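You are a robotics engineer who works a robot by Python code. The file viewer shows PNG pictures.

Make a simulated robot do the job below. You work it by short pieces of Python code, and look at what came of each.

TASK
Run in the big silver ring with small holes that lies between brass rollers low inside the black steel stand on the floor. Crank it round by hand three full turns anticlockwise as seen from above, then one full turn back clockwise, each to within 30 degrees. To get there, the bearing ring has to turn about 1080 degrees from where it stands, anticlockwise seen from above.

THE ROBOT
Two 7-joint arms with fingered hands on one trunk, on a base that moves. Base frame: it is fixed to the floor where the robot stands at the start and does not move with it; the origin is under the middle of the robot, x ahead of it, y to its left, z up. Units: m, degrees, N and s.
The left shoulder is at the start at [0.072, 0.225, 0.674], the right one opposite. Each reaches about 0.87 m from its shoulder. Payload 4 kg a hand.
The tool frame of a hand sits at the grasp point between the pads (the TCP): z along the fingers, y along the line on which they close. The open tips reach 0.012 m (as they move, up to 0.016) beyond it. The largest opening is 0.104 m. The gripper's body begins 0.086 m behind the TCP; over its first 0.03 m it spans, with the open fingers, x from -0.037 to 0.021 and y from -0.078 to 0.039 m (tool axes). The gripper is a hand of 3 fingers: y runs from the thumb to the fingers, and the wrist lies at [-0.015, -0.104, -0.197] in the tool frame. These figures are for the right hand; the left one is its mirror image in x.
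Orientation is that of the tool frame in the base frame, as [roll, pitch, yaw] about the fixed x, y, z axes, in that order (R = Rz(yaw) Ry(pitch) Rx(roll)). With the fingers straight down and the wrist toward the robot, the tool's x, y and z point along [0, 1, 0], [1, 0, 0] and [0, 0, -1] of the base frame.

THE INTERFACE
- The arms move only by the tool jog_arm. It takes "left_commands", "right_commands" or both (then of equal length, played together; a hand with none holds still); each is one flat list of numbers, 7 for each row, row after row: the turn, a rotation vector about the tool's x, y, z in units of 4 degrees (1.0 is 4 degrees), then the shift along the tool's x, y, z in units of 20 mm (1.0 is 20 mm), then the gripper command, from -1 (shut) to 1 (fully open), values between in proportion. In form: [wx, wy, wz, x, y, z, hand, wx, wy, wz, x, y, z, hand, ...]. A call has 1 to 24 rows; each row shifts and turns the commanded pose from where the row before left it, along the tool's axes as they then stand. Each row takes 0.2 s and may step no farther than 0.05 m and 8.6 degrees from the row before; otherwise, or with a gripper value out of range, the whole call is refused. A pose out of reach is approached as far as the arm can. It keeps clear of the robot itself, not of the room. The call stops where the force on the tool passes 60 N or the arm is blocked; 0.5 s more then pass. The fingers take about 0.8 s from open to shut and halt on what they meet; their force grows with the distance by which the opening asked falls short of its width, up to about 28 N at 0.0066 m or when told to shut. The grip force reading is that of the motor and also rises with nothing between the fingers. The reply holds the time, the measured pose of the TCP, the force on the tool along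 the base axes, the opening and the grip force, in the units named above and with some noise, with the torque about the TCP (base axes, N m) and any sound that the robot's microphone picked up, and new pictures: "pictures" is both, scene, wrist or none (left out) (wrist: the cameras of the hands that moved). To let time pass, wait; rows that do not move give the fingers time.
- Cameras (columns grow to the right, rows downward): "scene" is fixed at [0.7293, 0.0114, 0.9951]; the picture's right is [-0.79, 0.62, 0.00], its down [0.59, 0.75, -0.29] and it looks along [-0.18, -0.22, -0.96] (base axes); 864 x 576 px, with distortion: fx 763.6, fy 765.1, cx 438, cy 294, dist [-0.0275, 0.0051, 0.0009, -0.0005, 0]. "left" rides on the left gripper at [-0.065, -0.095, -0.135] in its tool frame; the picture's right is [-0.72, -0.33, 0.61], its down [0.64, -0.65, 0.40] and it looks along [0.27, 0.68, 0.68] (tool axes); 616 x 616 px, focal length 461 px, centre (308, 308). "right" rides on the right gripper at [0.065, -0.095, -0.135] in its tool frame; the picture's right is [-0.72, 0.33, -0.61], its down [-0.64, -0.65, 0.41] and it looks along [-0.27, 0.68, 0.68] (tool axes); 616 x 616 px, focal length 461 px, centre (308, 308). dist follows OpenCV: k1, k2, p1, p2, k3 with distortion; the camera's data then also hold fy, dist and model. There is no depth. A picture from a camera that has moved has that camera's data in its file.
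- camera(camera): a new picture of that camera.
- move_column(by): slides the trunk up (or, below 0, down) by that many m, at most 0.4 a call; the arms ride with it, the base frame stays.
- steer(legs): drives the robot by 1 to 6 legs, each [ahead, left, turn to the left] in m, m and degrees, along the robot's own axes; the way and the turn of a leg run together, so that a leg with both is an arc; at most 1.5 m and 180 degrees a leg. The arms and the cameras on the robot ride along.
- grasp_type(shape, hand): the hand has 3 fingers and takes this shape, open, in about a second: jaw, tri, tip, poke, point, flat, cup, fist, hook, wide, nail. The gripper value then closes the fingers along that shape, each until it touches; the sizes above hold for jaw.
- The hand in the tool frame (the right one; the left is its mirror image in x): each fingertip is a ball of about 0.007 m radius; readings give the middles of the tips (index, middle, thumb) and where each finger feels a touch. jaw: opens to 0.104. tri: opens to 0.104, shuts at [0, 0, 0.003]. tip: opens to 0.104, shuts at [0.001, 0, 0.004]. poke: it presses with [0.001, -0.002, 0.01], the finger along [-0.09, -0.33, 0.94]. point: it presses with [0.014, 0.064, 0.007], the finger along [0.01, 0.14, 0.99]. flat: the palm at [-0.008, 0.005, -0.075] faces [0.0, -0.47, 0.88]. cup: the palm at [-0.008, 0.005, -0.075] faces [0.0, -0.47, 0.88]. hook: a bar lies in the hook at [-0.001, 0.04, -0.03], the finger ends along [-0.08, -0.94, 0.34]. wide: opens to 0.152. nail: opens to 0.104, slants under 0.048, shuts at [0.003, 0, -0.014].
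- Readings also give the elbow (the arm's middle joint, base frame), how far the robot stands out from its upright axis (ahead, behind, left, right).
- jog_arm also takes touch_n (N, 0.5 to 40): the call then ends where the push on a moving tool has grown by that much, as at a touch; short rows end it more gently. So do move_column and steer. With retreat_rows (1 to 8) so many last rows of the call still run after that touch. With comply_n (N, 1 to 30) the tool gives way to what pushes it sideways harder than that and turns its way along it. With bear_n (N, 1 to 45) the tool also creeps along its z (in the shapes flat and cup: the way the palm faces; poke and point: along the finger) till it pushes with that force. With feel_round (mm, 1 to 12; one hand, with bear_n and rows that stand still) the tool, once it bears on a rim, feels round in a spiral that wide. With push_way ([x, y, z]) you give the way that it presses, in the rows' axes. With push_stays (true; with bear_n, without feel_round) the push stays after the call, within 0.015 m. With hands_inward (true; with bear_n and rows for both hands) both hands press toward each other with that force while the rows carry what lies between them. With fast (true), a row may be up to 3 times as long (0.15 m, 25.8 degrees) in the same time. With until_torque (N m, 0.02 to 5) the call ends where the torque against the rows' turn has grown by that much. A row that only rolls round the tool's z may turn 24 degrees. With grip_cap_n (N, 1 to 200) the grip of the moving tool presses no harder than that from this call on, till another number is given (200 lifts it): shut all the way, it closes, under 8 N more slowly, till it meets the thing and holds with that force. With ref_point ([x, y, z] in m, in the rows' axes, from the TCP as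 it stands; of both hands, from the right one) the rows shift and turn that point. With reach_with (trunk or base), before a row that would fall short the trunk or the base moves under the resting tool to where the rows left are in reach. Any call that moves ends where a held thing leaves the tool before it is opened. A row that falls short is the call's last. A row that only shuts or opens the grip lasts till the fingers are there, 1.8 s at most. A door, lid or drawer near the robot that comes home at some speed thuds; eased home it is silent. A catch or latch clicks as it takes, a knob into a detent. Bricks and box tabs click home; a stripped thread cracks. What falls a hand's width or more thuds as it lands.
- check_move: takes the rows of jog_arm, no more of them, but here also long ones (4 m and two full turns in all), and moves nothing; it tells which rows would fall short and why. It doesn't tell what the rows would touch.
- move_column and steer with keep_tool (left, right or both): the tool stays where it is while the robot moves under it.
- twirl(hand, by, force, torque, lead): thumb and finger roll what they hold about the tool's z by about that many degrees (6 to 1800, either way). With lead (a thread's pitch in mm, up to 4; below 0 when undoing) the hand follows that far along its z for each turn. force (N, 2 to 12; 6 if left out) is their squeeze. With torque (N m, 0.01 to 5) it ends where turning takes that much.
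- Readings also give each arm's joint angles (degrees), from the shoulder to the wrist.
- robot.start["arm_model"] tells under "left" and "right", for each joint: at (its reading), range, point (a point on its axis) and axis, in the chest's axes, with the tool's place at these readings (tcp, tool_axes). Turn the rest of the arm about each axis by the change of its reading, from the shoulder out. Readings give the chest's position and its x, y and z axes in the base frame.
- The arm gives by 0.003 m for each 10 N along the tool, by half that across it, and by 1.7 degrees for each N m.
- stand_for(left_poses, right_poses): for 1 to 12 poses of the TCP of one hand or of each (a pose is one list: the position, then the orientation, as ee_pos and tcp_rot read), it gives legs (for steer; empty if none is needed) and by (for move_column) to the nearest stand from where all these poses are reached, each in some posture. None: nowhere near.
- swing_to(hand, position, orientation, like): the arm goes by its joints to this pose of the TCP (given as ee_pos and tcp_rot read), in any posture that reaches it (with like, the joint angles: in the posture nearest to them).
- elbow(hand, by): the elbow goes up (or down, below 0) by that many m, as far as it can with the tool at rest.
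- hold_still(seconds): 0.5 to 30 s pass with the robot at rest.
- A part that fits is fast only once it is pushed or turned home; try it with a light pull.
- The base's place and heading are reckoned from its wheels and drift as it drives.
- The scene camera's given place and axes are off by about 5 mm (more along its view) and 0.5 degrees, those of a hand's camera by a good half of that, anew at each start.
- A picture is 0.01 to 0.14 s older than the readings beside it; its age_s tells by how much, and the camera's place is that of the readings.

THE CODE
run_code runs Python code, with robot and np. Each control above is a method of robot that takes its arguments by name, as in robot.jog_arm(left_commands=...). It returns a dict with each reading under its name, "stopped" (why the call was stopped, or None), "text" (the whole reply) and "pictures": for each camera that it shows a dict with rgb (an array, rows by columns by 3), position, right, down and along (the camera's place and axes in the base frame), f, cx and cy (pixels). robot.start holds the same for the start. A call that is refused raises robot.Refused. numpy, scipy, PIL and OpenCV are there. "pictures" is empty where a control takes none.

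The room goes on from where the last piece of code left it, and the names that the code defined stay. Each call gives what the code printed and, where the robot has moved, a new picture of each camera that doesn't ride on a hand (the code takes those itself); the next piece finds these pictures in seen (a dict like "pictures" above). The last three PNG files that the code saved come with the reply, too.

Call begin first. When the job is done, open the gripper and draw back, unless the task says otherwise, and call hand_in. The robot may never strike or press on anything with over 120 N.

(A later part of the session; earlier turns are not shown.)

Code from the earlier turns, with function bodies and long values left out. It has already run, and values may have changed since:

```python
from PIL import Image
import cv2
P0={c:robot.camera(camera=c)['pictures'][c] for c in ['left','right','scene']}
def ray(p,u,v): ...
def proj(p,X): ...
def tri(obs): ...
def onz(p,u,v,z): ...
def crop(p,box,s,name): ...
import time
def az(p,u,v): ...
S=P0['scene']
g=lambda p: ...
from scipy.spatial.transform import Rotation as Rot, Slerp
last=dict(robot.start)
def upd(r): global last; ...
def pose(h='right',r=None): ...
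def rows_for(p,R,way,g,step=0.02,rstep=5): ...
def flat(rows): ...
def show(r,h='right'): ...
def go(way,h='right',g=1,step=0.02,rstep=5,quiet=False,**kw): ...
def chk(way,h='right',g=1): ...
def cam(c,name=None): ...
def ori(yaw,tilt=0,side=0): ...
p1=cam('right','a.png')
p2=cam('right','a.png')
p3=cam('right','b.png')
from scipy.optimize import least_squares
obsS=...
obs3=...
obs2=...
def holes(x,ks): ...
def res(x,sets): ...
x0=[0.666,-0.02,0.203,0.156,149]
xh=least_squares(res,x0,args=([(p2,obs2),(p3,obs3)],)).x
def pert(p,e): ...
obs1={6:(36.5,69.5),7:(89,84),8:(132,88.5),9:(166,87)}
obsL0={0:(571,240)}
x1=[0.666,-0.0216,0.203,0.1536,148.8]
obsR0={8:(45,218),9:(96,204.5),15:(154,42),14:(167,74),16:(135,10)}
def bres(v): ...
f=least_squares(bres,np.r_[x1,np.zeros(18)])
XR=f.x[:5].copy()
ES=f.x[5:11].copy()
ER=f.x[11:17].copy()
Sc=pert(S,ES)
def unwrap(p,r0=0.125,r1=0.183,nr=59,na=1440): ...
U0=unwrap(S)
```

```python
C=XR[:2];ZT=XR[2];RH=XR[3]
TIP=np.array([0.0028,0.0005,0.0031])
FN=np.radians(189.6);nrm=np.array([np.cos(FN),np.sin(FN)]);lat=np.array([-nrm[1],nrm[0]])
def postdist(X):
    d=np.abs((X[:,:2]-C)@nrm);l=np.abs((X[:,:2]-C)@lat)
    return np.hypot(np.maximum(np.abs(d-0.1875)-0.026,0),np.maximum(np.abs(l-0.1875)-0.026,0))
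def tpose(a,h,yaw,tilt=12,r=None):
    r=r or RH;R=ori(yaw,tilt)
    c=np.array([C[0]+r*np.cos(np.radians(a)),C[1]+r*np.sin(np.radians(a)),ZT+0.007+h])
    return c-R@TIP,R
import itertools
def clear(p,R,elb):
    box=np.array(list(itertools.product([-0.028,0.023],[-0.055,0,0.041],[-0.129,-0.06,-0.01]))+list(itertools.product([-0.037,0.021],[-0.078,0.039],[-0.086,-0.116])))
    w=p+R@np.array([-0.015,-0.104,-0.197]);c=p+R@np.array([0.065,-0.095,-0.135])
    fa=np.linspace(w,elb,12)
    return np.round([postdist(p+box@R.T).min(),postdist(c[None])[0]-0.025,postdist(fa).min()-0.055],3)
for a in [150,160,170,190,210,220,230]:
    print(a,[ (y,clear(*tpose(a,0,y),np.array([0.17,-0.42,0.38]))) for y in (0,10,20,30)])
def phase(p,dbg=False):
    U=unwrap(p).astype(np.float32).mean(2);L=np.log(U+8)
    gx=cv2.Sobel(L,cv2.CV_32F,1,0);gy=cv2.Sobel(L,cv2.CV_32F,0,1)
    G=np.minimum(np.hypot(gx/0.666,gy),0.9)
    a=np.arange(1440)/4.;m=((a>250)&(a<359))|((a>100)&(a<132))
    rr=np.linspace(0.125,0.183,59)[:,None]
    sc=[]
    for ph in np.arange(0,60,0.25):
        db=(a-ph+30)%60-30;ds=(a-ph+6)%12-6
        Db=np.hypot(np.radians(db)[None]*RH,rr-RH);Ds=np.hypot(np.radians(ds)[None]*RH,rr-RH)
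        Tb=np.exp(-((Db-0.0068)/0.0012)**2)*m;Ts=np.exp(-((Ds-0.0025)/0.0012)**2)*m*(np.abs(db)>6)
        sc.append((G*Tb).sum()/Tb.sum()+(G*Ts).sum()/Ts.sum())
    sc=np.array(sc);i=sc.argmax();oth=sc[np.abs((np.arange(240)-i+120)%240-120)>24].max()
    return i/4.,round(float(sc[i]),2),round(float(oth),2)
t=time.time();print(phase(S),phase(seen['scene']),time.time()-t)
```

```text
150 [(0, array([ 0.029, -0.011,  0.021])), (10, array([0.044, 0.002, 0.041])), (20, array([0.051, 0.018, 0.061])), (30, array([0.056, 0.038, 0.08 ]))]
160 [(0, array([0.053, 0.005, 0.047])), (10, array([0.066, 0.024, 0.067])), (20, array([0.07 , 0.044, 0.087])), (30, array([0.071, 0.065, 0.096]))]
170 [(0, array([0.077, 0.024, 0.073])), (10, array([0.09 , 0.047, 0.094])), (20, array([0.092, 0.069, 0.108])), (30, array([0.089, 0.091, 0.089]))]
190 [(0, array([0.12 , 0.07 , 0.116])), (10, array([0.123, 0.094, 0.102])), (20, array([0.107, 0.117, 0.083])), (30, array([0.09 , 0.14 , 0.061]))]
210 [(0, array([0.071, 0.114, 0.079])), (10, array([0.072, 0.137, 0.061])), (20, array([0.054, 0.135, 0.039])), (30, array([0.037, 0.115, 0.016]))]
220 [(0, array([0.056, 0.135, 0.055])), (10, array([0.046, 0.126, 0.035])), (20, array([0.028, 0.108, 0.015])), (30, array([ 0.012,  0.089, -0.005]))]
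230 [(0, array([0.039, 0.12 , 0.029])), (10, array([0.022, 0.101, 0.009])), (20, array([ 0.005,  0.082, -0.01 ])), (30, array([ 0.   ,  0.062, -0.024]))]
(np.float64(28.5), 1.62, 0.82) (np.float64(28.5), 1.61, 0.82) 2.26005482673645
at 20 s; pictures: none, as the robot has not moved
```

```python
def yawof(a): return 20-(a-160)*(23/60.)
def sp(a,h,r=None): return tpose(a,h,yawof(a),12,r)
chk([sp(180,0.06),sp(166,0.02),sp(160,0),sp(190,0),sp(220,0)])
r=go([sp(180,0.06),sp(166,0.02)],touch_n=6)
print(sp(166,0.02)[0],r['right_fingertips'],clear(*pose(),np.array(r['right_elbow'])))
p4=cam('right','a.png')
print(proj(pert(p4,ER),holes(XR,range(-2,7))))
```

```text
every row is in reach
right fingertips at the last pose, as now bent (base frame): [[0.549, -0.121, 0.217], [0.533, -0.132, 0.265], [0.536, -0.117, 0.259]]
t 28.0 stop None [0.5182, 0.0093, 0.2366] [168.0, 0.3, 107.6] F [-1.0, 0.0, 0.2] elb [0.2017, -0.3112, 0.3944] J [19.4, 20.9, -49.9, 103.5, -5.5, -61.6, 46.4]
[0.5177 0.0121 0.2378] [[0.0028, 0.0005, 0.0031], [-0.0095, -0.0046, -0.0468], [0.005, -0.0037, -0.0412]] [0.085 0.056 0.1  ]
[[190.9382 230.8966]
 [187.2483 274.4337]
 [196.1384 330.7627]
 [219.6479 396.3493]
 [257.3313 464.3908]
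 [305.4854 526.0837]
 [357.8633 573.3764]
 [407.7308 601.6382]
 [449.9661 610.5489]]
at 28 s; pictures: scene, a.png
```

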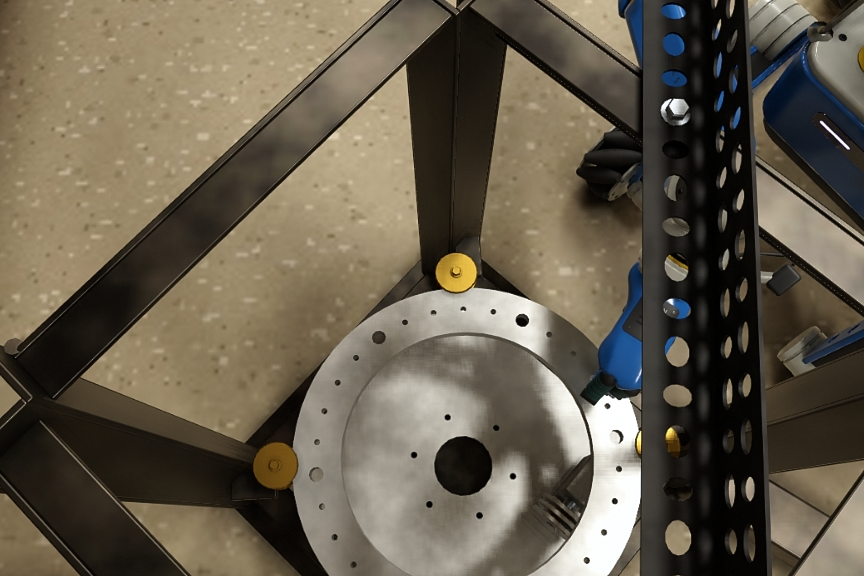

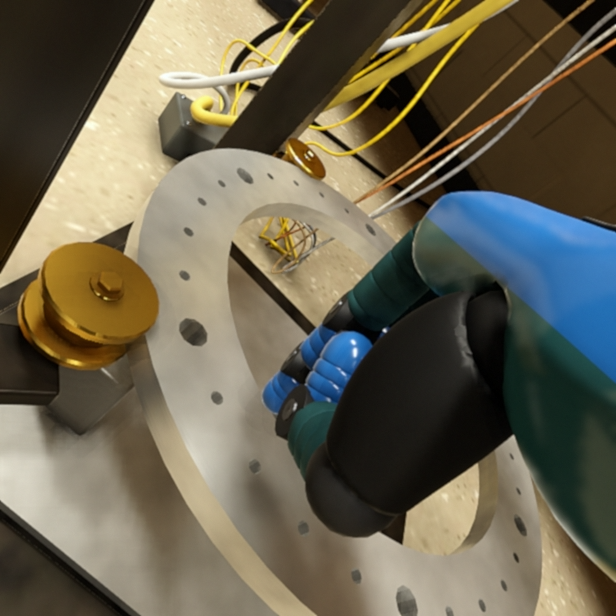

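```python
def tipw(r=None):
    r=r or last;p,R=pose('right',r);c=p+R@np.array(r['right_fingertips'][0]);d=c[:2]-C
    return np.round([np.degrees(np.arctan2(d[1],d[0]))%360,np.linalg.norm(d),c[2]-0.007-ZT],4)
r=go([sp(166,0.008)],touch_n=3,step=0.004);print(tipw())
r=go([sp(166,-0.008)],touch_n=3,step=0.002);print(tipw());print(r['text'])
p5=cam('right','a.png');print(phase(cam('scene')))
```

```text
t 29.0 stop None [0.5162, 0.0129, 0.227] [168.1, -0.4, 108.0] F [1.2, 0.8, 1.1] elb [0.198, -0.3122, 0.3902] J [18.8, 20.6, -50.2, 102.1, -5.8, -59.5, 46.7]
[165.8332   0.1543   0.0092]
t 31.6 stop stopped in row 9 (right hand): the force on the tool changed by as much as was asked; the commanded pose now lies on the row's line, as far along as the tool got [0.5172, 0.0135, 0.212] [167.9, 0.1, 107.5] F [0.1, -0.1, 0.6] elb [0.194, -0.3026, 0.3864] J [18.2, 19.5, -50.6, 99.4, -7.9, -57.6, 47.5]
[165.588    0.1526  -0.0055]
time: 31.6
left_ee_pos: [0.4235, 0.2006, 0.4099]
left_tcp_rot: [-179.9, -0.1, 90.0]
left_wrist_force: [0.4, -0.1, -0.3]
left_wrist_torque: [0.02, -0.05, -0.02]
left_grip_width: 0.1037
left_finger_force: 0.0
left_shape: jaw
left_fingertips: [[-0.0061, 0.0579, 0.0026], [0.0118, 0.059, 0.0038], [-0.0004, -0.0592, 0.0016]]
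left_joint angles: [4.6, 18.0, -7.0, 143.8, 10.9, -108.6, 20.4]
left_elbow: [0.1285, 0.3153, 0.3731]
right_ee_pos: [0.5172, 0.0135, 0.212]
right_tcp_rot: [167.9, 0.1, 107.5]
right_wrist_force: [0.1, -0.1, 0.6]
right_wrist_torque: [0.04, 0.0, 0.05]
right_grip_width: 0.0
right_finger_force: 0.1
right_shape: poke
right_fingertips: [[0.0022, 0.0012, 0.003], [-0.0095, -0.0046, -0.0468], [0.005, -0.0037, -0.0412]]
right_touch: [[0.0046, 0.0043, 0.0108], -, -]
right_joint angles: [18.2, 19.5, -50.6, 99.4, -7.9, -57.6, 47.5]
right_elbow: [0.194, -0.3026, 0.3864]
right joints allow a turn about the tool's z of: [30.0, -60.0]
trunk travel left (down, up): [-0.089, 0.851]
robot x, y, heading: [0.0004, -0.0038, -0.1]
stands out: [0.557, 0.343, 0.383, 0.375]
chest position: [0.0017, 0.0, 0.6741]
chest axes: [[1.0, 0.0, -0.0016], [0.0, 1.0, -0.0004], [0.0016, 0.0004, 1.0]]
stopped in row 9 (right hand): the force on the tool changed by as much as was asked; the commanded pose now lies on the row's line, as far along as the tool got
(np.float64(28.25), 1.62, 0.82)
at 32 s; pictures: scene, a.png
```

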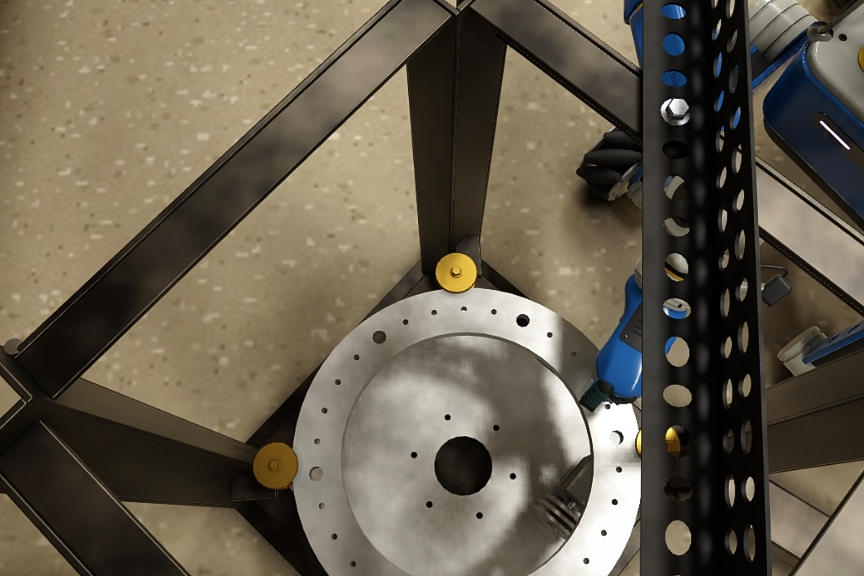

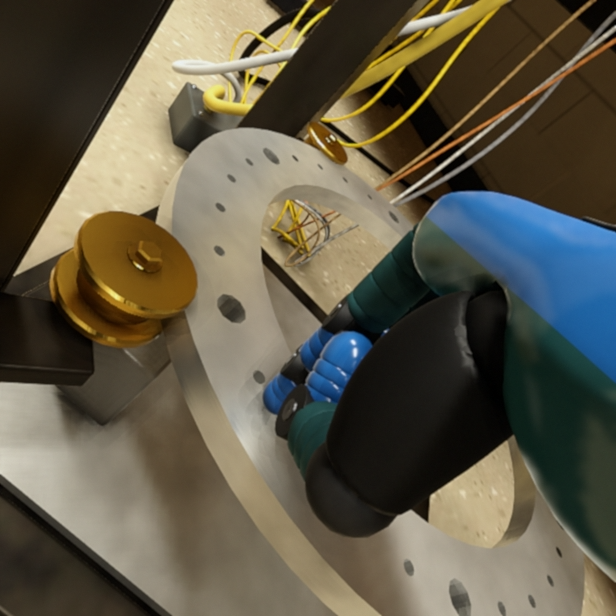

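```python
H0=-0.005
log=[]  # (time, unwrapped ring angle)
ang=0.0;PH0=28.5
def track(expect,save=None):
    global ang
    p=cam('scene',save);ph,s,o=phase(p)
    e=ang+expect;a=e+((ph-PH0-e+30)%60-30)
    d=a-ang;ang=a;log.append((last['time'],ang,p['rgb']))
    return round(float(d),2),s,o
def arc(a0,a1,da=4,h=H0,**kw):
    n=max(1,int(np.ceil(abs(a1-a0)/da)))
    aa=np.linspace(a0,a1,n+1);p,R=sp(a0,h)
    rows=rows_for(p,R,[sp(a,h) for a in aa[1:]],1,1,90)
    return upd(robot.jog_arm(right_commands=flat(rows),**kw))
print(track(0))
r=upd(robot.jog_arm(right_commands=[0,0,0,0,0,0,1]*4,bear_n=6));show(r);print(tipw(),r['right_fingertips'][0],track(0))
r=arc(165.6,185.6,da=2,bear_n=6);show(r);print(tipw(),r['right_fingertips'][0],r.get('right_touch'),track(10),ang)
p5=cam('right','a.png')
```

```text
(-0.25, 1.62, 0.82)
t 32.6 stop None [0.5175, 0.0133, 0.2119] [167.5, 0.0, 107.6] F [0.4, 1.2, 6.7] elb [0.1947, -0.3043, 0.3851] J [18.1, 19.6, -50.5, 99.3, -8.1, -57.2, 47.6]
[165.6273   0.1522  -0.0056] [0.0022, 0.0012, 0.003] (0.25, 1.6, 0.82)
t 35.2 stop None [0.5132, -0.0398, 0.2124] [167.8, 0.2, 100.1] F [-1.7, -1.1, 4.4] elb [0.1656, -0.3262, 0.3827] J [12.8, 22.8, -46.6, 104.2, -11.2, -59.9, 50.6]
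[185.9785   0.1516  -0.0063] [0.0018, 0.0015, 0.0043] [[0.0045, 0.0055, 0.0108], None, None] (19.75, 1.61, 0.8) 19.75
at 35 s; pictures: scene, a.png
```

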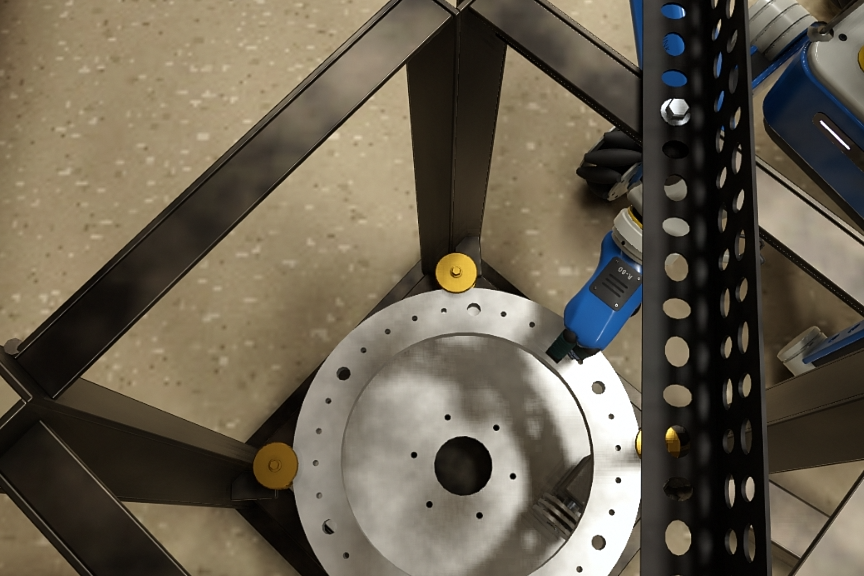

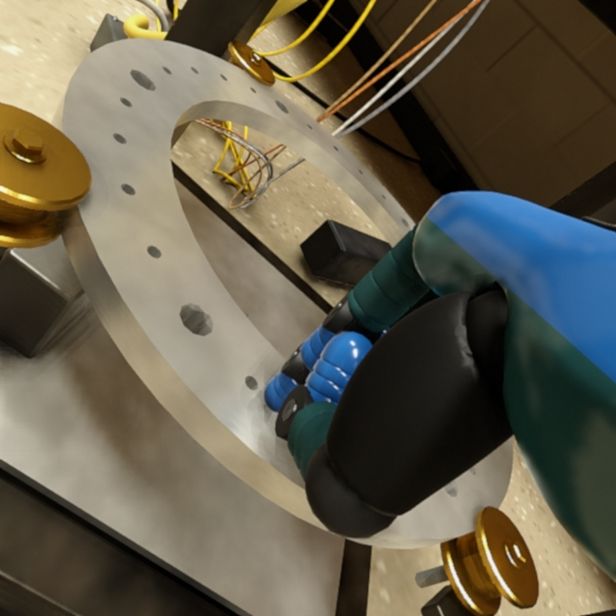

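```python
r=arc(185.6,204,da=3,bear_n=6);show(r);print(tipw(),r['right_fingertips'][0],track(10),ang,clear(*pose(),np.array(r['right_elbow'])))
r=arc(204,219,da=3,bear_n=6);show(r);print(tipw(),r['right_fingertips'][0],track(10),ang,clear(*pose(),np.array(r['right_elbow'])))
p5=cam('right','a.png')
r=upd(robot.jog_arm(right_commands=flat(rows_for(*sp(219,H0),[sp(219,H0+0.015)],1,0.008))));show(r);print(tipw(),track(0),ang)
r=upd(robot.hold_still(seconds=1));print(track(0),ang)
```

```text
t 37.1 stop None [0.5245, -0.0861, 0.2122] [167.6, 0.1, 93.0] F [-0.3, -1.2, 5.8] elb [0.1565, -0.3364, 0.3841] J [10.6, 24.6, -42.2, 104.8, -12.3, -61.1, 52.8]
[204.0172   0.1511  -0.0058] [0.0026, 0.0029, 0.0039] (19.5, 1.69, 0.89) 39.25 [0.086 0.107 0.093]
t 38.7 stop None [0.5453, -0.1215, 0.2132] [167.4, 0.0, 87.3] F [-2.4, -1.4, 8.0] elb [0.1574, -0.3386, 0.385] J [10.7, 24.8, -38.4, 102.6, -12.7, -61.6, 54.7]
[219.4898   0.1531  -0.0047] [0.0024, 0.0017, 0.0035] (15.5, 1.62, 0.81) 54.75 [0.054 0.128 0.065]
t 39.6 stop None [0.5459, -0.1209, 0.2237] [167.7, 0.1, 87.3] F [0.2, -0.3, -0.4] elb [0.159, -0.3415, 0.3874] J [11.1, 25.1, -37.9, 104.4, -11.4, -63.6, 53.5]
[219.19     0.1543   0.0054] (-0.25, 1.63, 0.8) 54.5
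(0.0, 1.63, 0.81) 54.5
at 41 s; pictures: scene, a.png
```

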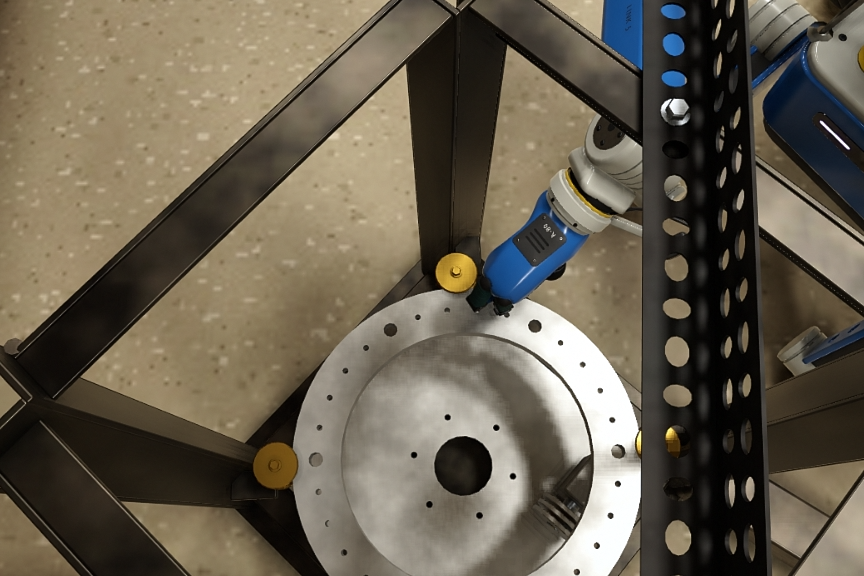

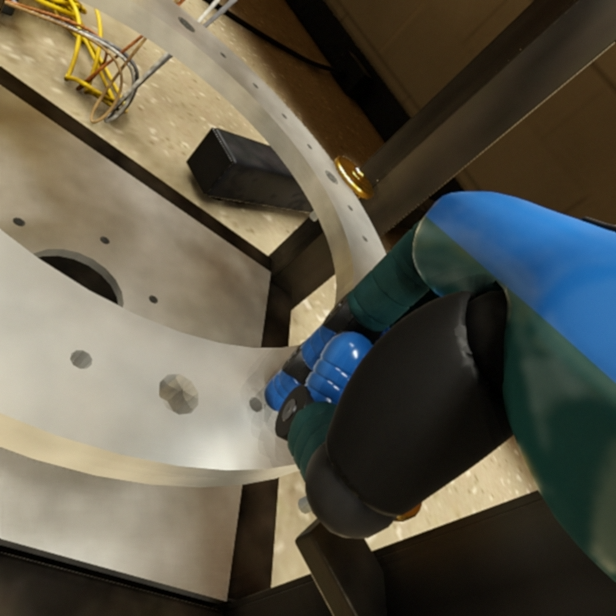

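```python
def stroke(a0,a1,verbose=True):
    # return through the air, along the arc
    cur=tipw()[0];n=max(1,int(np.ceil(abs(a0-cur)/8)))
    r=go([sp(a,H0+0.016) for a in np.linspace(cur,a0,n+1)[1:]],step=0.03,quiet=True)
    assert not r['stopped'],r['stopped']
    r=go([sp(a0,H0+0.005)],step=0.005,quiet=True,touch_n=4)
    d0=track(0);assert abs(d0[0])<3,('moved while free',d0)
    r=go([sp(a0,H0-0.004)],step=0.002,quiet=True,touch_n=2.5)
    r=upd(robot.jog_arm(right_commands=[0,0,0,0,0,0,1]*3,bear_n=6))
    t0=tipw();assert abs(t0[2]-H0)<0.005 and 2<r['right_wrist_force'][2]<15,(t0,r['right_wrist_force'])
    n=int(np.ceil(abs(a1-a0)/30.5));aa=np.linspace(a0,a1,n+1);out=[];Fs=[]
    for b0,b1 in zip(aa[:-1],aa[1:]):
        r=arc(b0,b1,da=3,bear_n=6);d=track((b1-b0)/2);out.append(d[0]);Fs.append(r['right_wrist_force'])
        assert not r['stopped'],r['stopped']
        assert d[1]>1.4*d[2],('tracker',d)
        assert abs(d[0]-(b1-b0))<8,('slip',d,b1-b0,r['right_wrist_force'])
        assert np.linalg.norm(r['right_wrist_force'])<18,r['right_wrist_force']
    t1=tipw();cl=clear(*pose(),np.array(r['right_elbow']))
    r=upd(robot.jog_arm(right_commands=flat(rows_for(*sp(a1,H0),[sp(a1,H0+0.016)],1,0.008))))
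    d=track(0);assert abs(d[0])<4,('coast',d)
    assert tipw()[2]>H0+0.005
    if verbose:print(f"t={r['time']} tip {t0} -> {t1} ring {d0[0]} {out} {d[0]} => {ang}  F={Fs} clr={cl.min()} elb={r['right_elbow']}",[ (k,v) for k,v in r.items() if 'sound' in k or 'hear' in k])
def start_for(a,sgn):
    while abs((a-(PH0+ang)+30)%60-30)<6:a+=sgn
    return a
def run_to(target,maxn=99):
    for i in range(maxn):
        rem=target-ang
        if abs(rem)<2.5:break
        if rem>0:a0=start_for(160,1);a1=min(219,a0+rem)
        else:a0=start_for(219,-1);a1=max(160,a0+rem)
        stroke(a0,a1)
run_to(1080,2)
```

```text
t=51.7 tip [159.7145   0.152   -0.005 ] -> [219.1075   0.1535  -0.0072] ring 0.0 [30.0, 30.0] 0.0 => 114.5  F=[[-1.2, -1.6, 5.4], [-0.4, -1.0, 4.5]] clr=0.055 elb=[0.1561, -0.3334, 0.3821] []
t=63.6 tip [159.7712   0.1525  -0.0066] -> [219.8426   0.1503  -0.0066] ring 0.0 [29.25, 31.75] -0.5 => 175.0  F=[[-2.1, -0.3, 5.5], [1.0, 0.2, 4.7]] clr=0.056 elb=[0.1464, -0.3266, 0.3788] []
at 64 s; pictures: scene
```

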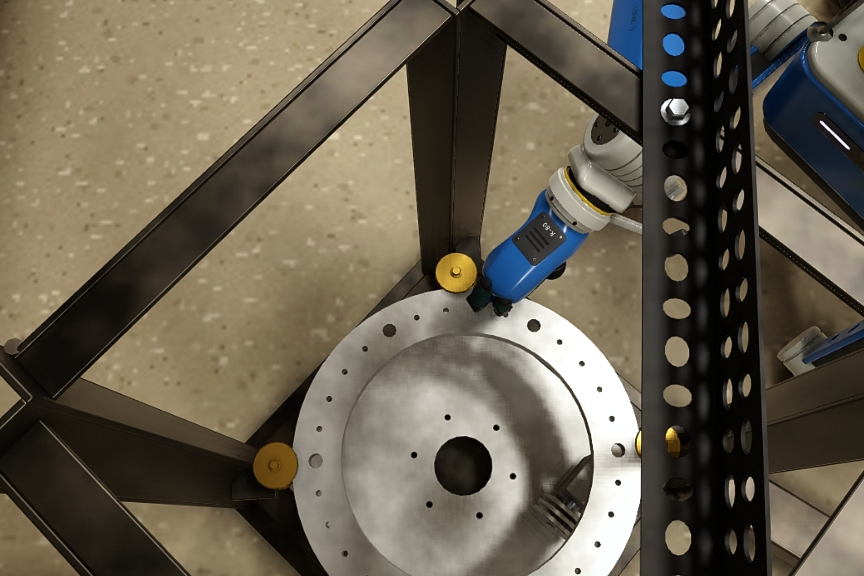

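```python
run_to(360,5)
def strip(rgb,a):
    U=unwrap({'rgb':rgb}).astype(np.float32).mean(2);return U
# texture check: divide by the mean illumination, then compare strips in ring coordinates
def texcheck():
    Us=np.array([np.log(strip(l[2],0)+8) for l in log]);A=np.array([l[1] for l in log])
    Us=Us[:,np.r_[6:18,37:47]][:,:,4*262:4*358]
    Us=Us-Us.mean((1,2),keepdims=True);Us=Us-np.median(Us,0)
    Us=np.array([u-cv2.GaussianBlur(u,(0,0),sigmaX=30,sigmaY=10) for u in Us])
    Us=np.array([cv2.GaussianBlur(u,(0,0),1.5) for u in Us])
    ref=Us[0];out=[]
    for u,a in zip(Us,A):
        m=(a+30)%60-30
        if abs(m)>10:continue
        s=int(round(m*4));x=np.roll(u,-s,1)[:,44:-44];y=ref[:,44:-44]
        out.append((float(a),round(float(np.corrcoef(x.ravel(),y.ravel())[0,1]),2)))
    return out
print(texcheck())
Image.fromarray(np.hstack([S['rgb'][260:576,260:660],log[-1][2][260:576,260:660]])).resize((1600,632),Image.LANCZOS).save('a.png')
```

```text
t=75.4 tip [159.9364   0.1529  -0.005 ] -> [220.8404   0.1499  -0.0054] ring 0.0 [27.5, 31.75] 0.0 => 234.25  F=[[0.5, 0.7, 4.9], [-0.6, -1.6, 6.2]] clr=0.057 elb=[0.1423, -0.3139, 0.3743] []
t=87.4 tip [159.9838   0.151   -0.0043] -> [217.0505   0.1588  -0.0046] ring 0.0 [29.75, 27.5] 0.0 => 291.5  F=[[-0.2, 0.3, 3.2], [1.4, 0.7, 2.5]] clr=0.055 elb=[0.1357, -0.3075, 0.3701] []
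t=99.3 tip [160.5021   0.1545  -0.0047] -> [215.8458   0.1634  -0.0035] ring 0.0 [28.75, 26.25] 0.0 => 346.5  F=[[-0.6, -0.2, 4.9], [0.9, -0.8, 3.1]] clr=0.053 elb=[0.1292, -0.3015, 0.3671] []
t=107.1 tip [159.7667   0.1504  -0.0036] -> [173.2924   0.1512  -0.0046] ring 0.0 [12.5] 0.0 => 359.0  F=[[-1.1, 0.1, 4.1]] clr=0.066 elb=[0.15, -0.2827, 0.3665] []
[(-0.25, 0.99), (0.0, 0.99), (54.75, 0.17), (54.5, 0.16), (54.5, 0.16), (54.5, 0.16), (114.5, 0.22), (114.5, 0.22), (114.5, 0.22), (175.5, -0.24), (175.0, -0.21), (175.0, -0.2), (234.25, 0.23), (234.25, 0.23), (234.25, 0.23), (291.5, 0.22), (291.5, 0.22), (291.5, 0.22), (359.0, 0.98), (359.0, 0.98)]
at 107 s; pictures: scene, a.png
```

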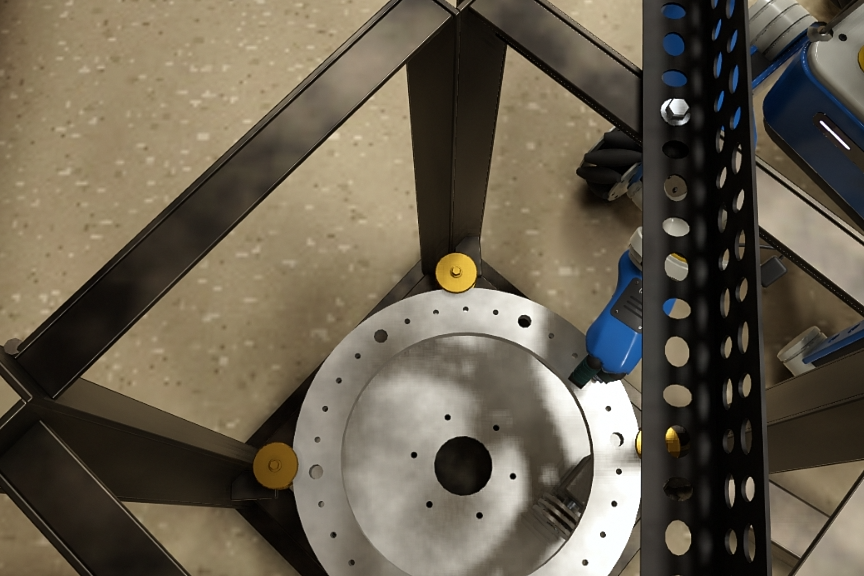

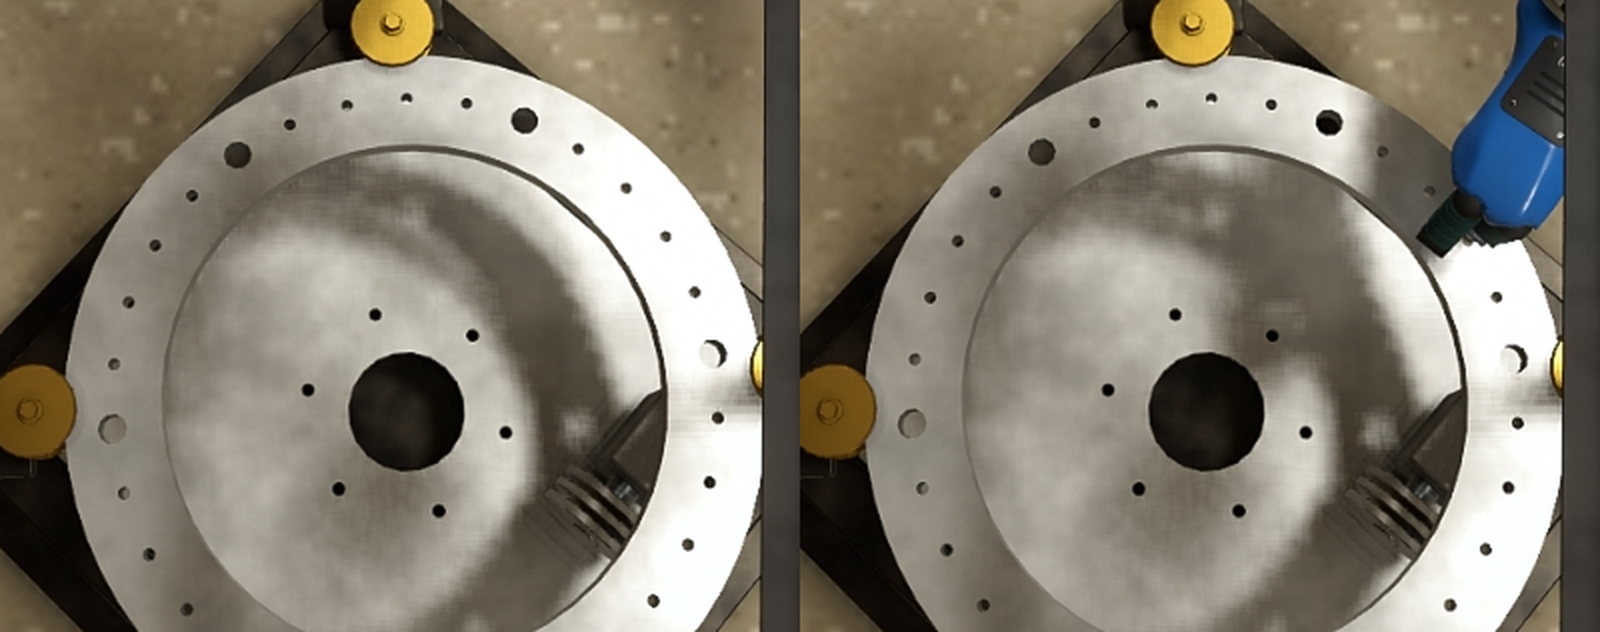

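```python
print(last['text'])
r=upd(robot.elbow(hand='right',by=0.03));show(r);print(tipw(),track(0),ang)
run_to(720,1);show(last)
```

```text
time: 107.1
left_ee_pos: [0.4236, 0.2006, 0.4101]
left_tcp_rot: [-179.9, -0.1, 90.0]
left_wrist_force: [0.1, 0.4, 0.1]
left_wrist_torque: [-0.02, -0.04, -0.03]
left_grip_width: 0.1037
left_finger_force: 0.0
left_shape: jaw
left_fingertips: [[-0.0061, 0.0579, 0.0026], [0.0118, 0.059, 0.0038], [-0.0004, -0.0592, 0.0016]]
left_joint angles: [4.7, 18.0, -7.0, 143.9, 10.9, -108.7, 20.4]
left_elbow: [0.1296, 0.3187, 0.3709]
right_ee_pos: [0.5141, -0.0081, 0.2268]
right_tcp_rot: [167.9, -0.1, 104.7]
right_wrist_force: [-0.2, -0.1, -1.0]
right_wrist_torque: [0.01, 0.0, 0.01]
right_grip_width: 0.0
right_finger_force: 0.1
right_shape: poke
right_fingertips: [[0.0019, 0.0005, 0.003], [-0.0095, -0.0046, -0.0468], [0.0061, -0.0029, -0.041]]
right_joint angles: [9.8, 14.4, -40.6, 103.7, -9.6, -59.0, 36.4]
right_elbow: [0.15, -0.2827, 0.3665]
right joints allow a turn about the tool's z of: [20.0, -240.0]
trunk travel left (down, up): [-0.089, 0.851]
robot x, y, heading: [0.0004, -0.0038, -0.1]
stands out: [0.554, 0.343, 0.383, 0.353]
chest position: [0.0001, -0.0005, 0.6728]
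chest axes: [[1.0, 0.0, -0.0017], [0.0, 1.0, -0.0004], [0.0017, 0.0004, 1.0]]
t 108.0 stop None [0.514, -0.0071, 0.2276] [167.8, 0.0, 104.7] F [-0.8, 0.6, -0.2] elb [0.202, -0.3245, 0.3941] J [19.7, 24.4, -52.4, 104.3, -6.9, -61.4, 52.9]
[173.5137   0.1531   0.0097] (0.0, 1.63, 0.8) 359.0
t=118.3 tip [160.0788   0.1535  -0.0044] -> [216.1084   0.1615  -0.0052] ring 0.0 [29.5, 25.75] 0.25 => 414.5  F=[[-0.4, -0.3, 4.5], [0.5, 0.6, 6.9]] clr=0.053 elb=[0.1759, -0.355, 0.396] []
t 118.3 stop None [0.5466, -0.1202, 0.2237] [167.9, -0.3, 87.1] F [-0.6, 0.1, 0.7] elb [0.1759, -0.355, 0.396] J [14.0, 28.4, -41.7, 104.4, -9.8, -64.3, 58.6]
at 118 s; pictures: scene
```

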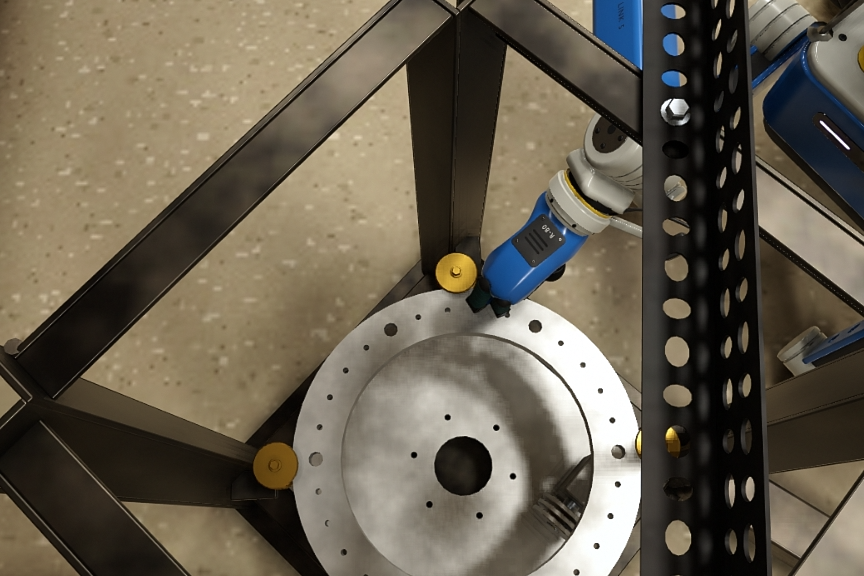

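```python
def run_to(target,maxn=99):
    for i in range(maxn):
        rem=target-ang
        if abs(rem)<2.5:break
        if last['right_elbow'][2]<0.372:
            upd(robot.elbow(hand='right',by=0.015))
        if rem>0:a0=start_for(160,1);a1=min(211,a0+rem)
        else:a0=start_for(217,-1);a1=max(167,a0+rem)
        stroke(a0,a1)
run_to(720,8)
print([x for x in texcheck() if x[1]>0.6])
```

```text
t=129.9 tip [161.218    0.1527  -0.0048] -> [211.2154   0.1559  -0.003 ] ring 0.0 [24.75, 26.0] -1.0 => 464.25  F=[[-0.5, 0.3, 3.8], [2.0, -0.1, 4.9]] clr=0.067 elb=[0.1639, -0.3512, 0.3941] []
t=140.8 tip [159.8363   0.1511  -0.0056] -> [211.6717   0.153   -0.0052] ring 0.0 [25.75, 26.75] 0.0 => 516.75  F=[[-2.2, 0.0, 7.3], [-0.3, -1.2, 6.4]] clr=0.068 elb=[0.1591, -0.3396, 0.3885] []
t=151.5 tip [160.5771   0.1523  -0.0043] -> [211.3345   0.1531  -0.0041] ring 0.0 [25.5, 25.75] 0.0 => 568.0  F=[[-1.7, 0.1, 5.2], [-0.2, -1.0, 4.5]] clr=0.068 elb=[0.1502, -0.3354, 0.3807] []
t=162.1 tip [160.9172   0.152   -0.0064] -> [211.0433   0.1556  -0.0057] ring 0.0 [25.5, 26.0] 0.0 => 619.5  F=[[-0.1, -0.9, 4.4], [-1.6, 0.0, 6.3]] clr=0.067 elb=[0.1435, -0.3335, 0.3764] []
t=172.9 tip [159.4918   0.1538  -0.0059] -> [210.7197   0.154   -0.0051] ring 0.0 [25.75, 26.0] 0.0 => 671.25  F=[[-0.3, 0.2, 4.3], [-2.2, -1.2, 6.8]] clr=0.069 elb=[0.1381, -0.3219, 0.3737] []
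t=183.2 tip [166.5808   0.1514  -0.0049] -> [211.5238   0.1543  -0.0059] ring 0.0 [21.75, 23.25] 0.0 => 716.25  F=[[1.7, -0.2, 4.6], [-1.1, -0.5, 6.4]] clr=0.069 elb=[0.1371, -0.3194, 0.3719] []
t=191.2 tip [160.9042   0.1532  -0.0056] -> [164.5133   0.1528  -0.0054] ring 0.0 [3.5] 0.0 => 719.75  F=[[-1.2, 0.7, 6.3]] clr=0.053 elb=[0.1908, -0.2985, 0.3854] []
[(-0.25, 0.99), (0.0, 0.99), (359.0, 0.98), (359.0, 0.98), (359.0, 0.98), (359.0, 0.98), (716.25, 0.93), (716.25, 0.94), (716.25, 0.94), (719.75, 0.99), (719.75, 0.99)]
at 191 s; pictures: scene
```

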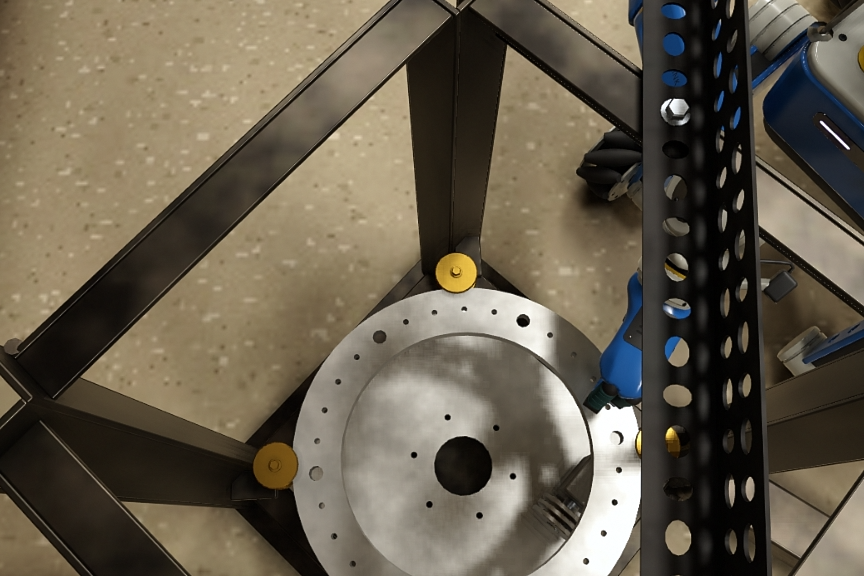

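```python
run_to(1081,9)
r=upd(robot.hold_still(seconds=2));print(track(0),ang)
print([x for x in texcheck() if x[1]>0.6])
```

```text
t=201.5 tip [160.7698   0.1534  -0.0053] -> [211.072    0.1547  -0.0038] ring 0.0 [25.0, 25.5] -0.25 => 770.0  F=[[-0.8, 0.4, 6.7], [1.1, 0.1, 4.4]] clr=0.068 elb=[0.1473, -0.3303, 0.3809] []
t=212.2 tip [159.7669   0.1525  -0.0038] -> [208.8109   0.1592  -0.0038] ring 0.0 [25.25, 22.5] 0.0 => 817.75  F=[[-0.8, 0.2, 3.0], [2.6, 1.1, 4.6]] clr=0.07 elb=[0.1407, -0.3237, 0.3772] []
t=222.9 tip [160.6708   0.1521  -0.0047] -> [208.9925   0.1641  -0.004 ] ring 0.0 [23.25, 23.25] 0.25 => 864.5  F=[[-0.7, 0.0, 5.5], [-1.5, 0.2, 5.4]] clr=0.067 elb=[0.1301, -0.3172, 0.3706] []
t=234.7 tip [159.9147   0.1536  -0.0057] -> [211.3356   0.1547  -0.0035] ring 0.0 [25.5, 26.0] 0.5 => 916.5  F=[[0.7, 0.7, 2.4], [-1.4, 0.2, 7.1]] clr=0.067 elb=[0.1463, -0.3289, 0.3787] []
t=244.8 tip [170.7523   0.1502  -0.0027] -> [211.7317   0.1491  -0.0043] ring 0.0 [20.25, 20.75] 0.0 => 957.5  F=[[-0.9, -0.4, 4.1], [-0.2, 0.1, 5.8]] clr=0.07 elb=[0.1424, -0.3226, 0.3783] []
t=255.7 tip [160.0475   0.1513  -0.0052] -> [211.3476   0.1524  -0.0051] ring 0.0 [25.5, 27.0] 0.0 => 1010.0  F=[[-0.7, 0.5, 4.1], [0.1, 0.3, 6.3]] clr=0.069 elb=[0.1395, -0.3156, 0.3724] []
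t=266.8 tip [160.2714   0.1541  -0.0053] -> [212.0965   0.1493  -0.0047] ring 0.0 [25.25, 26.75] 0.0 => 1062.0  F=[[-1.7, 0.5, 5.6], [0.4, 0.6, 6.4]] clr=0.071 elb=[0.1309, -0.307, 0.3719] []
t=275.0 tip [160.4241   0.1532  -0.0042] -> [178.5978   0.1509  -0.0054] ring 0.0 [17.5] 0.25 => 1079.75  F=[[-1.3, 0.3, 5.6]] clr=0.073 elb=[0.1594, -0.3045, 0.3778] []
(0.0, 1.62, 0.82) 1079.75
[(-0.25, 0.99), (0.0, 0.99), (359.0, 0.99), (359.0, 0.99), (359.0, 0.98), (359.0, 0.99), (716.25, 0.96), (716.25, 0.96), (716.25, 0.97), (719.75, 0.99), (719.75, 0.99), (719.75, 0.99), (1079.5, 0.99), (1079.75, 0.99), (1079.75, 0.99)]
at 277 s; pictures: scene
```

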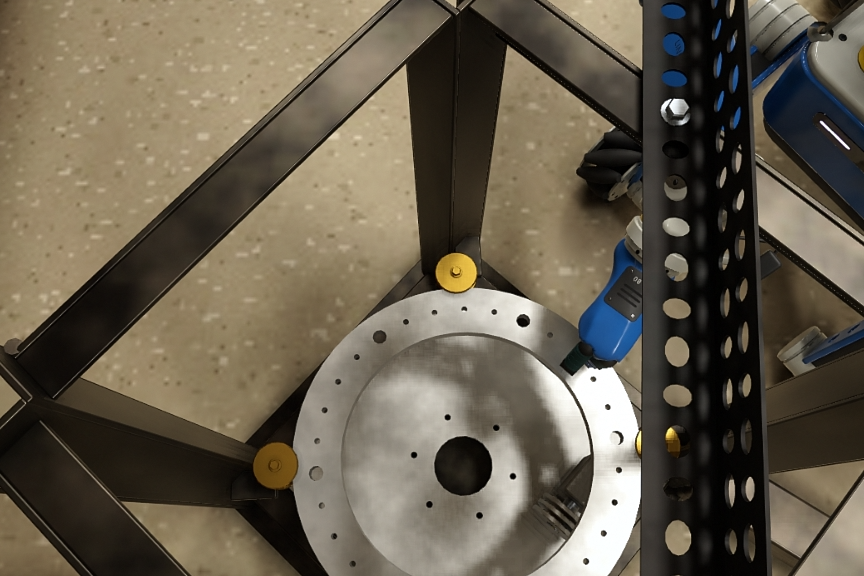

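```python
run_to(720,2);show(last)
```

```text
t=287.8 tip [217.6562   0.1537  -0.0049] -> [167.6074   0.1466  -0.0055] ring 0.0 [-25.5, -26.75] 0.0 => 1027.5  F=[[-0.1, -0.9, 7.6], [1.4, -0.6, 7.2]] clr=0.057 elb=[0.1738, -0.289, 0.3751] []
t=298.4 tip [208.9855   0.1574  -0.0056] -> [166.8669   0.1541  -0.0043] ring 0.0 [-22.0, -21.5] 0.0 => 984.0  F=[[-2.0, -0.3, 9.0], [-1.5, -0.9, 7.5]] clr=0.058 elb=[0.1626, -0.2864, 0.3721] []
t 298.4 stop None [0.514, 0.0099, 0.224] [167.5, 0.0, 107.3] F [-0.6, 0.5, -0.5] elb [0.1626, -0.2864, 0.3721] J [12.5, 15.4, -43.9, 101.7, -8.9, -57.7, 38.6]
at 298 s; pictures: scene
```

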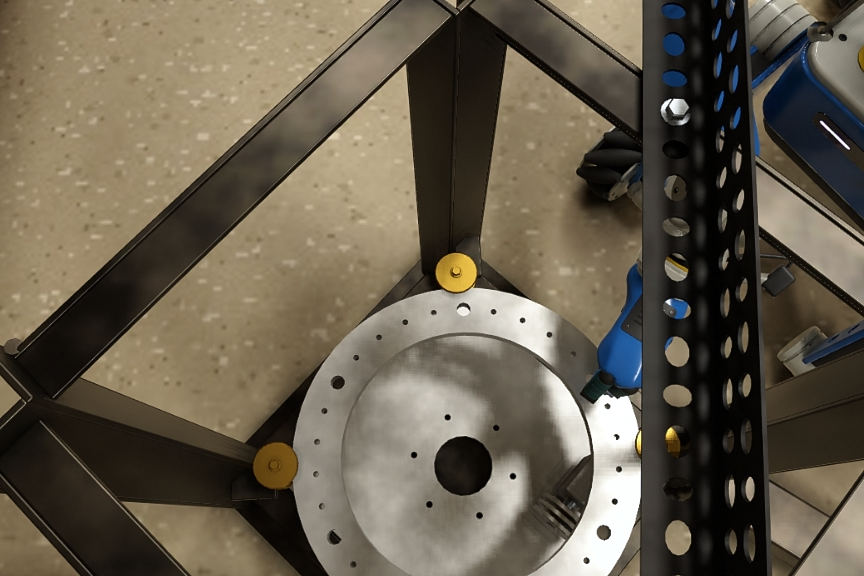

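```python
run_to(720,8);show(last)
print([x for x in texcheck() if x[1]>0.6])
```

```text
t=309.2 tip [217.9051   0.1531  -0.0039] -> [167.5197   0.151   -0.0045] ring 0.0 [-26.0, -25.5] 0.0 => 932.5  F=[[1.6, -0.1, 6.4], [2.9, 0.6, 7.9]] clr=0.056 elb=[0.1667, -0.2827, 0.3739] []
t=320.1 tip [216.5339   0.1526  -0.0048] -> [167.6612   0.1548  -0.0053] ring 0.0 [-26.0, -24.5] -0.25 => 881.75  F=[[-0.5, -0.4, 7.6], [0.5, -1.4, 8.0]] clr=0.055 elb=[0.1597, -0.2757, 0.3666] []
t=332.0 tip [216.7986   0.1547  -0.005 ] -> [167.0537   0.1525  -0.0064] ring 0.0 [-25.5, -25.75] 0.25 => 830.75  F=[[2.7, 0.4, 5.0], [2.0, 0.3, 7.9]] clr=0.059 elb=[0.1716, -0.293, 0.3762] []
t=343.3 tip [217.5878   0.1501  -0.0051] -> [167.2861   0.1538  -0.0045] ring 0.0 [-26.25, -24.0] 0.0 => 780.5  F=[[2.1, 0.3, 7.0], [1.9, -0.8, 7.4]] clr=0.055 elb=[0.1698, -0.2867, 0.3736] []
t=354.0 tip [217.5916   0.1552  -0.0049] -> [166.8164   0.1499  -0.0057] ring 0.0 [-24.75, -26.0] 0.0 => 729.75  F=[[2.4, 0.5, 5.3], [-1.4, 0.3, 9.0]] clr=0.055 elb=[0.1643, -0.2855, 0.3737] []
t=361.3 tip [211.8861   0.154   -0.004 ] -> [202.3703   0.1515  -0.0041] ring 0.0 [-9.75] 0.0 => 720.0  F=[[0.7, 0.4, 6.1]] clr=0.091 elb=[0.1306, -0.308, 0.3709] []
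t 361.3 stop None [0.5231, -0.0827, 0.2248] [168.2, -0.1, 93.9] F [-0.3, 0.1, -0.1] elb [0.1306, -0.308, 0.3709] J [6.4, 18.4, -35.3, 106.3, -11.7, -61.2, 42.1]
[(-0.25, 0.99), (0.0, 0.99), (359.0, 0.99), (359.0, 0.99), (359.0, 0.99), (359.0, 0.99), (716.25, 0.97), (716.25, 0.97), (716.25, 0.98), (719.75, 0.99), (719.75, 0.99), (719.75, 0.99), (1079.5, 0.99), (1079.75, 0.99), (1079.75, 0.99), (1079.75, 0.99), (729.75, 0.96), (729.75, 0.96), (729.75, 0.96), (720.0, 0.99), (720.0, 0.99)]
at 361 s; pictures: scene
```

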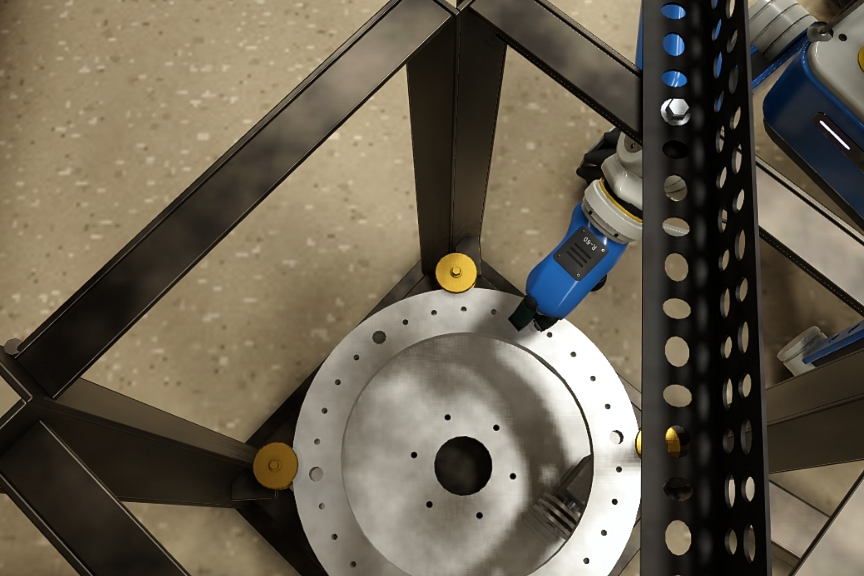

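```python
r=upd(robot.elbow(hand='right',by=0.02))
chk([sp(198,0.05),([0.40,-0.10,0.32],ori(10,12))])
r=go([sp(198,0.05),([0.40,-0.10,0.32],ori(10,12))],touch_n=6)
r=upd(robot.grasp_type(shape='jaw',hand='right'))
r=upd(robot.hold_still(seconds=2));print(r['text'])
print(track(0),ang,texcheck()[-1])
Image.fromarray(np.hstack([S['rgb'],log[-1][2]])).save('a.png')
p6=cam('right','b.png')
```

```text
every row is in reach
right fingertips at the last pose, as now bent (base frame): [[0.401, -0.098, 0.317], [0.388, -0.111, 0.365], [0.388, -0.096, 0.36]]
t 369.6 stop None [0.3994, -0.0999, 0.3214] [167.6, -0.1, 100.1] F [0.8, -0.3, 0.3] elb [0.0922, -0.401, 0.4075] J [-0.3, 36.6, -43.2, 139.5, -9.2, -76.1, 47.4]
time: 372.5
left_ee_pos: [0.4233, 0.2017, 0.409]
left_tcp_rot: [-179.9, -0.1, 90.0]
left_wrist_force: [-0.5, 0.3, 0.1]
left_mean force: [-0.26, 0.09, -0.14]
left_wrist_torque: [0.0, -0.06, 0.01]
left_grip_width: 0.1037
left_finger_force: 0.1
left_shape: jaw
left_fingertips: [[-0.0061, 0.0579, 0.0026], [0.0118, 0.059, 0.0038], [-0.0004, -0.0592, 0.0016]]
left_joint angles: [4.2, 18.0, -7.1, 143.7, 10.8, -108.1, 20.4]
left_elbow: [0.1278, 0.3193, 0.3755]
right_ee_pos: [0.3999, -0.0998, 0.3212]
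right_tcp_rot: [167.6, -0.1, 100.1]
right_wrist_force: [0.5, 0.0, -0.4]
right_mean force: [-0.03, 0.07, -0.15]
right_wrist_torque: [0.02, 0.04, 0.02]
right_grip_width: 0.0981
right_finger_force: 0.0
right_shape: jaw
right_fingertips: [[0.0063, 0.0534, 0.0044], [-0.0109, 0.0591, 0.0039], [0.0006, -0.0584, 0.0024]]
right_joint angles: [-0.2, 36.6, -43.2, 139.4, -9.2, -76.1, 47.3]
right_elbow: [0.0864, -0.3986, 0.4077]
trunk travel left (down, up): [-0.09, 0.85]
robot x, y, heading: [0.0004, -0.0038, -0.1]
stands out: [0.499, 0.343, 0.383, 0.477]
chest position: [0.0004, -0.0005, 0.676]
chest axes: [[1.0, 0.0, -0.0013], [0.0, 1.0, 0.0001], [0.0013, -0.0001, 1.0]]
(0.0, 1.6, 0.82) 720.0 (720.0, 0.99)
at 375 s; pictures: scene, a.png, b.png
```

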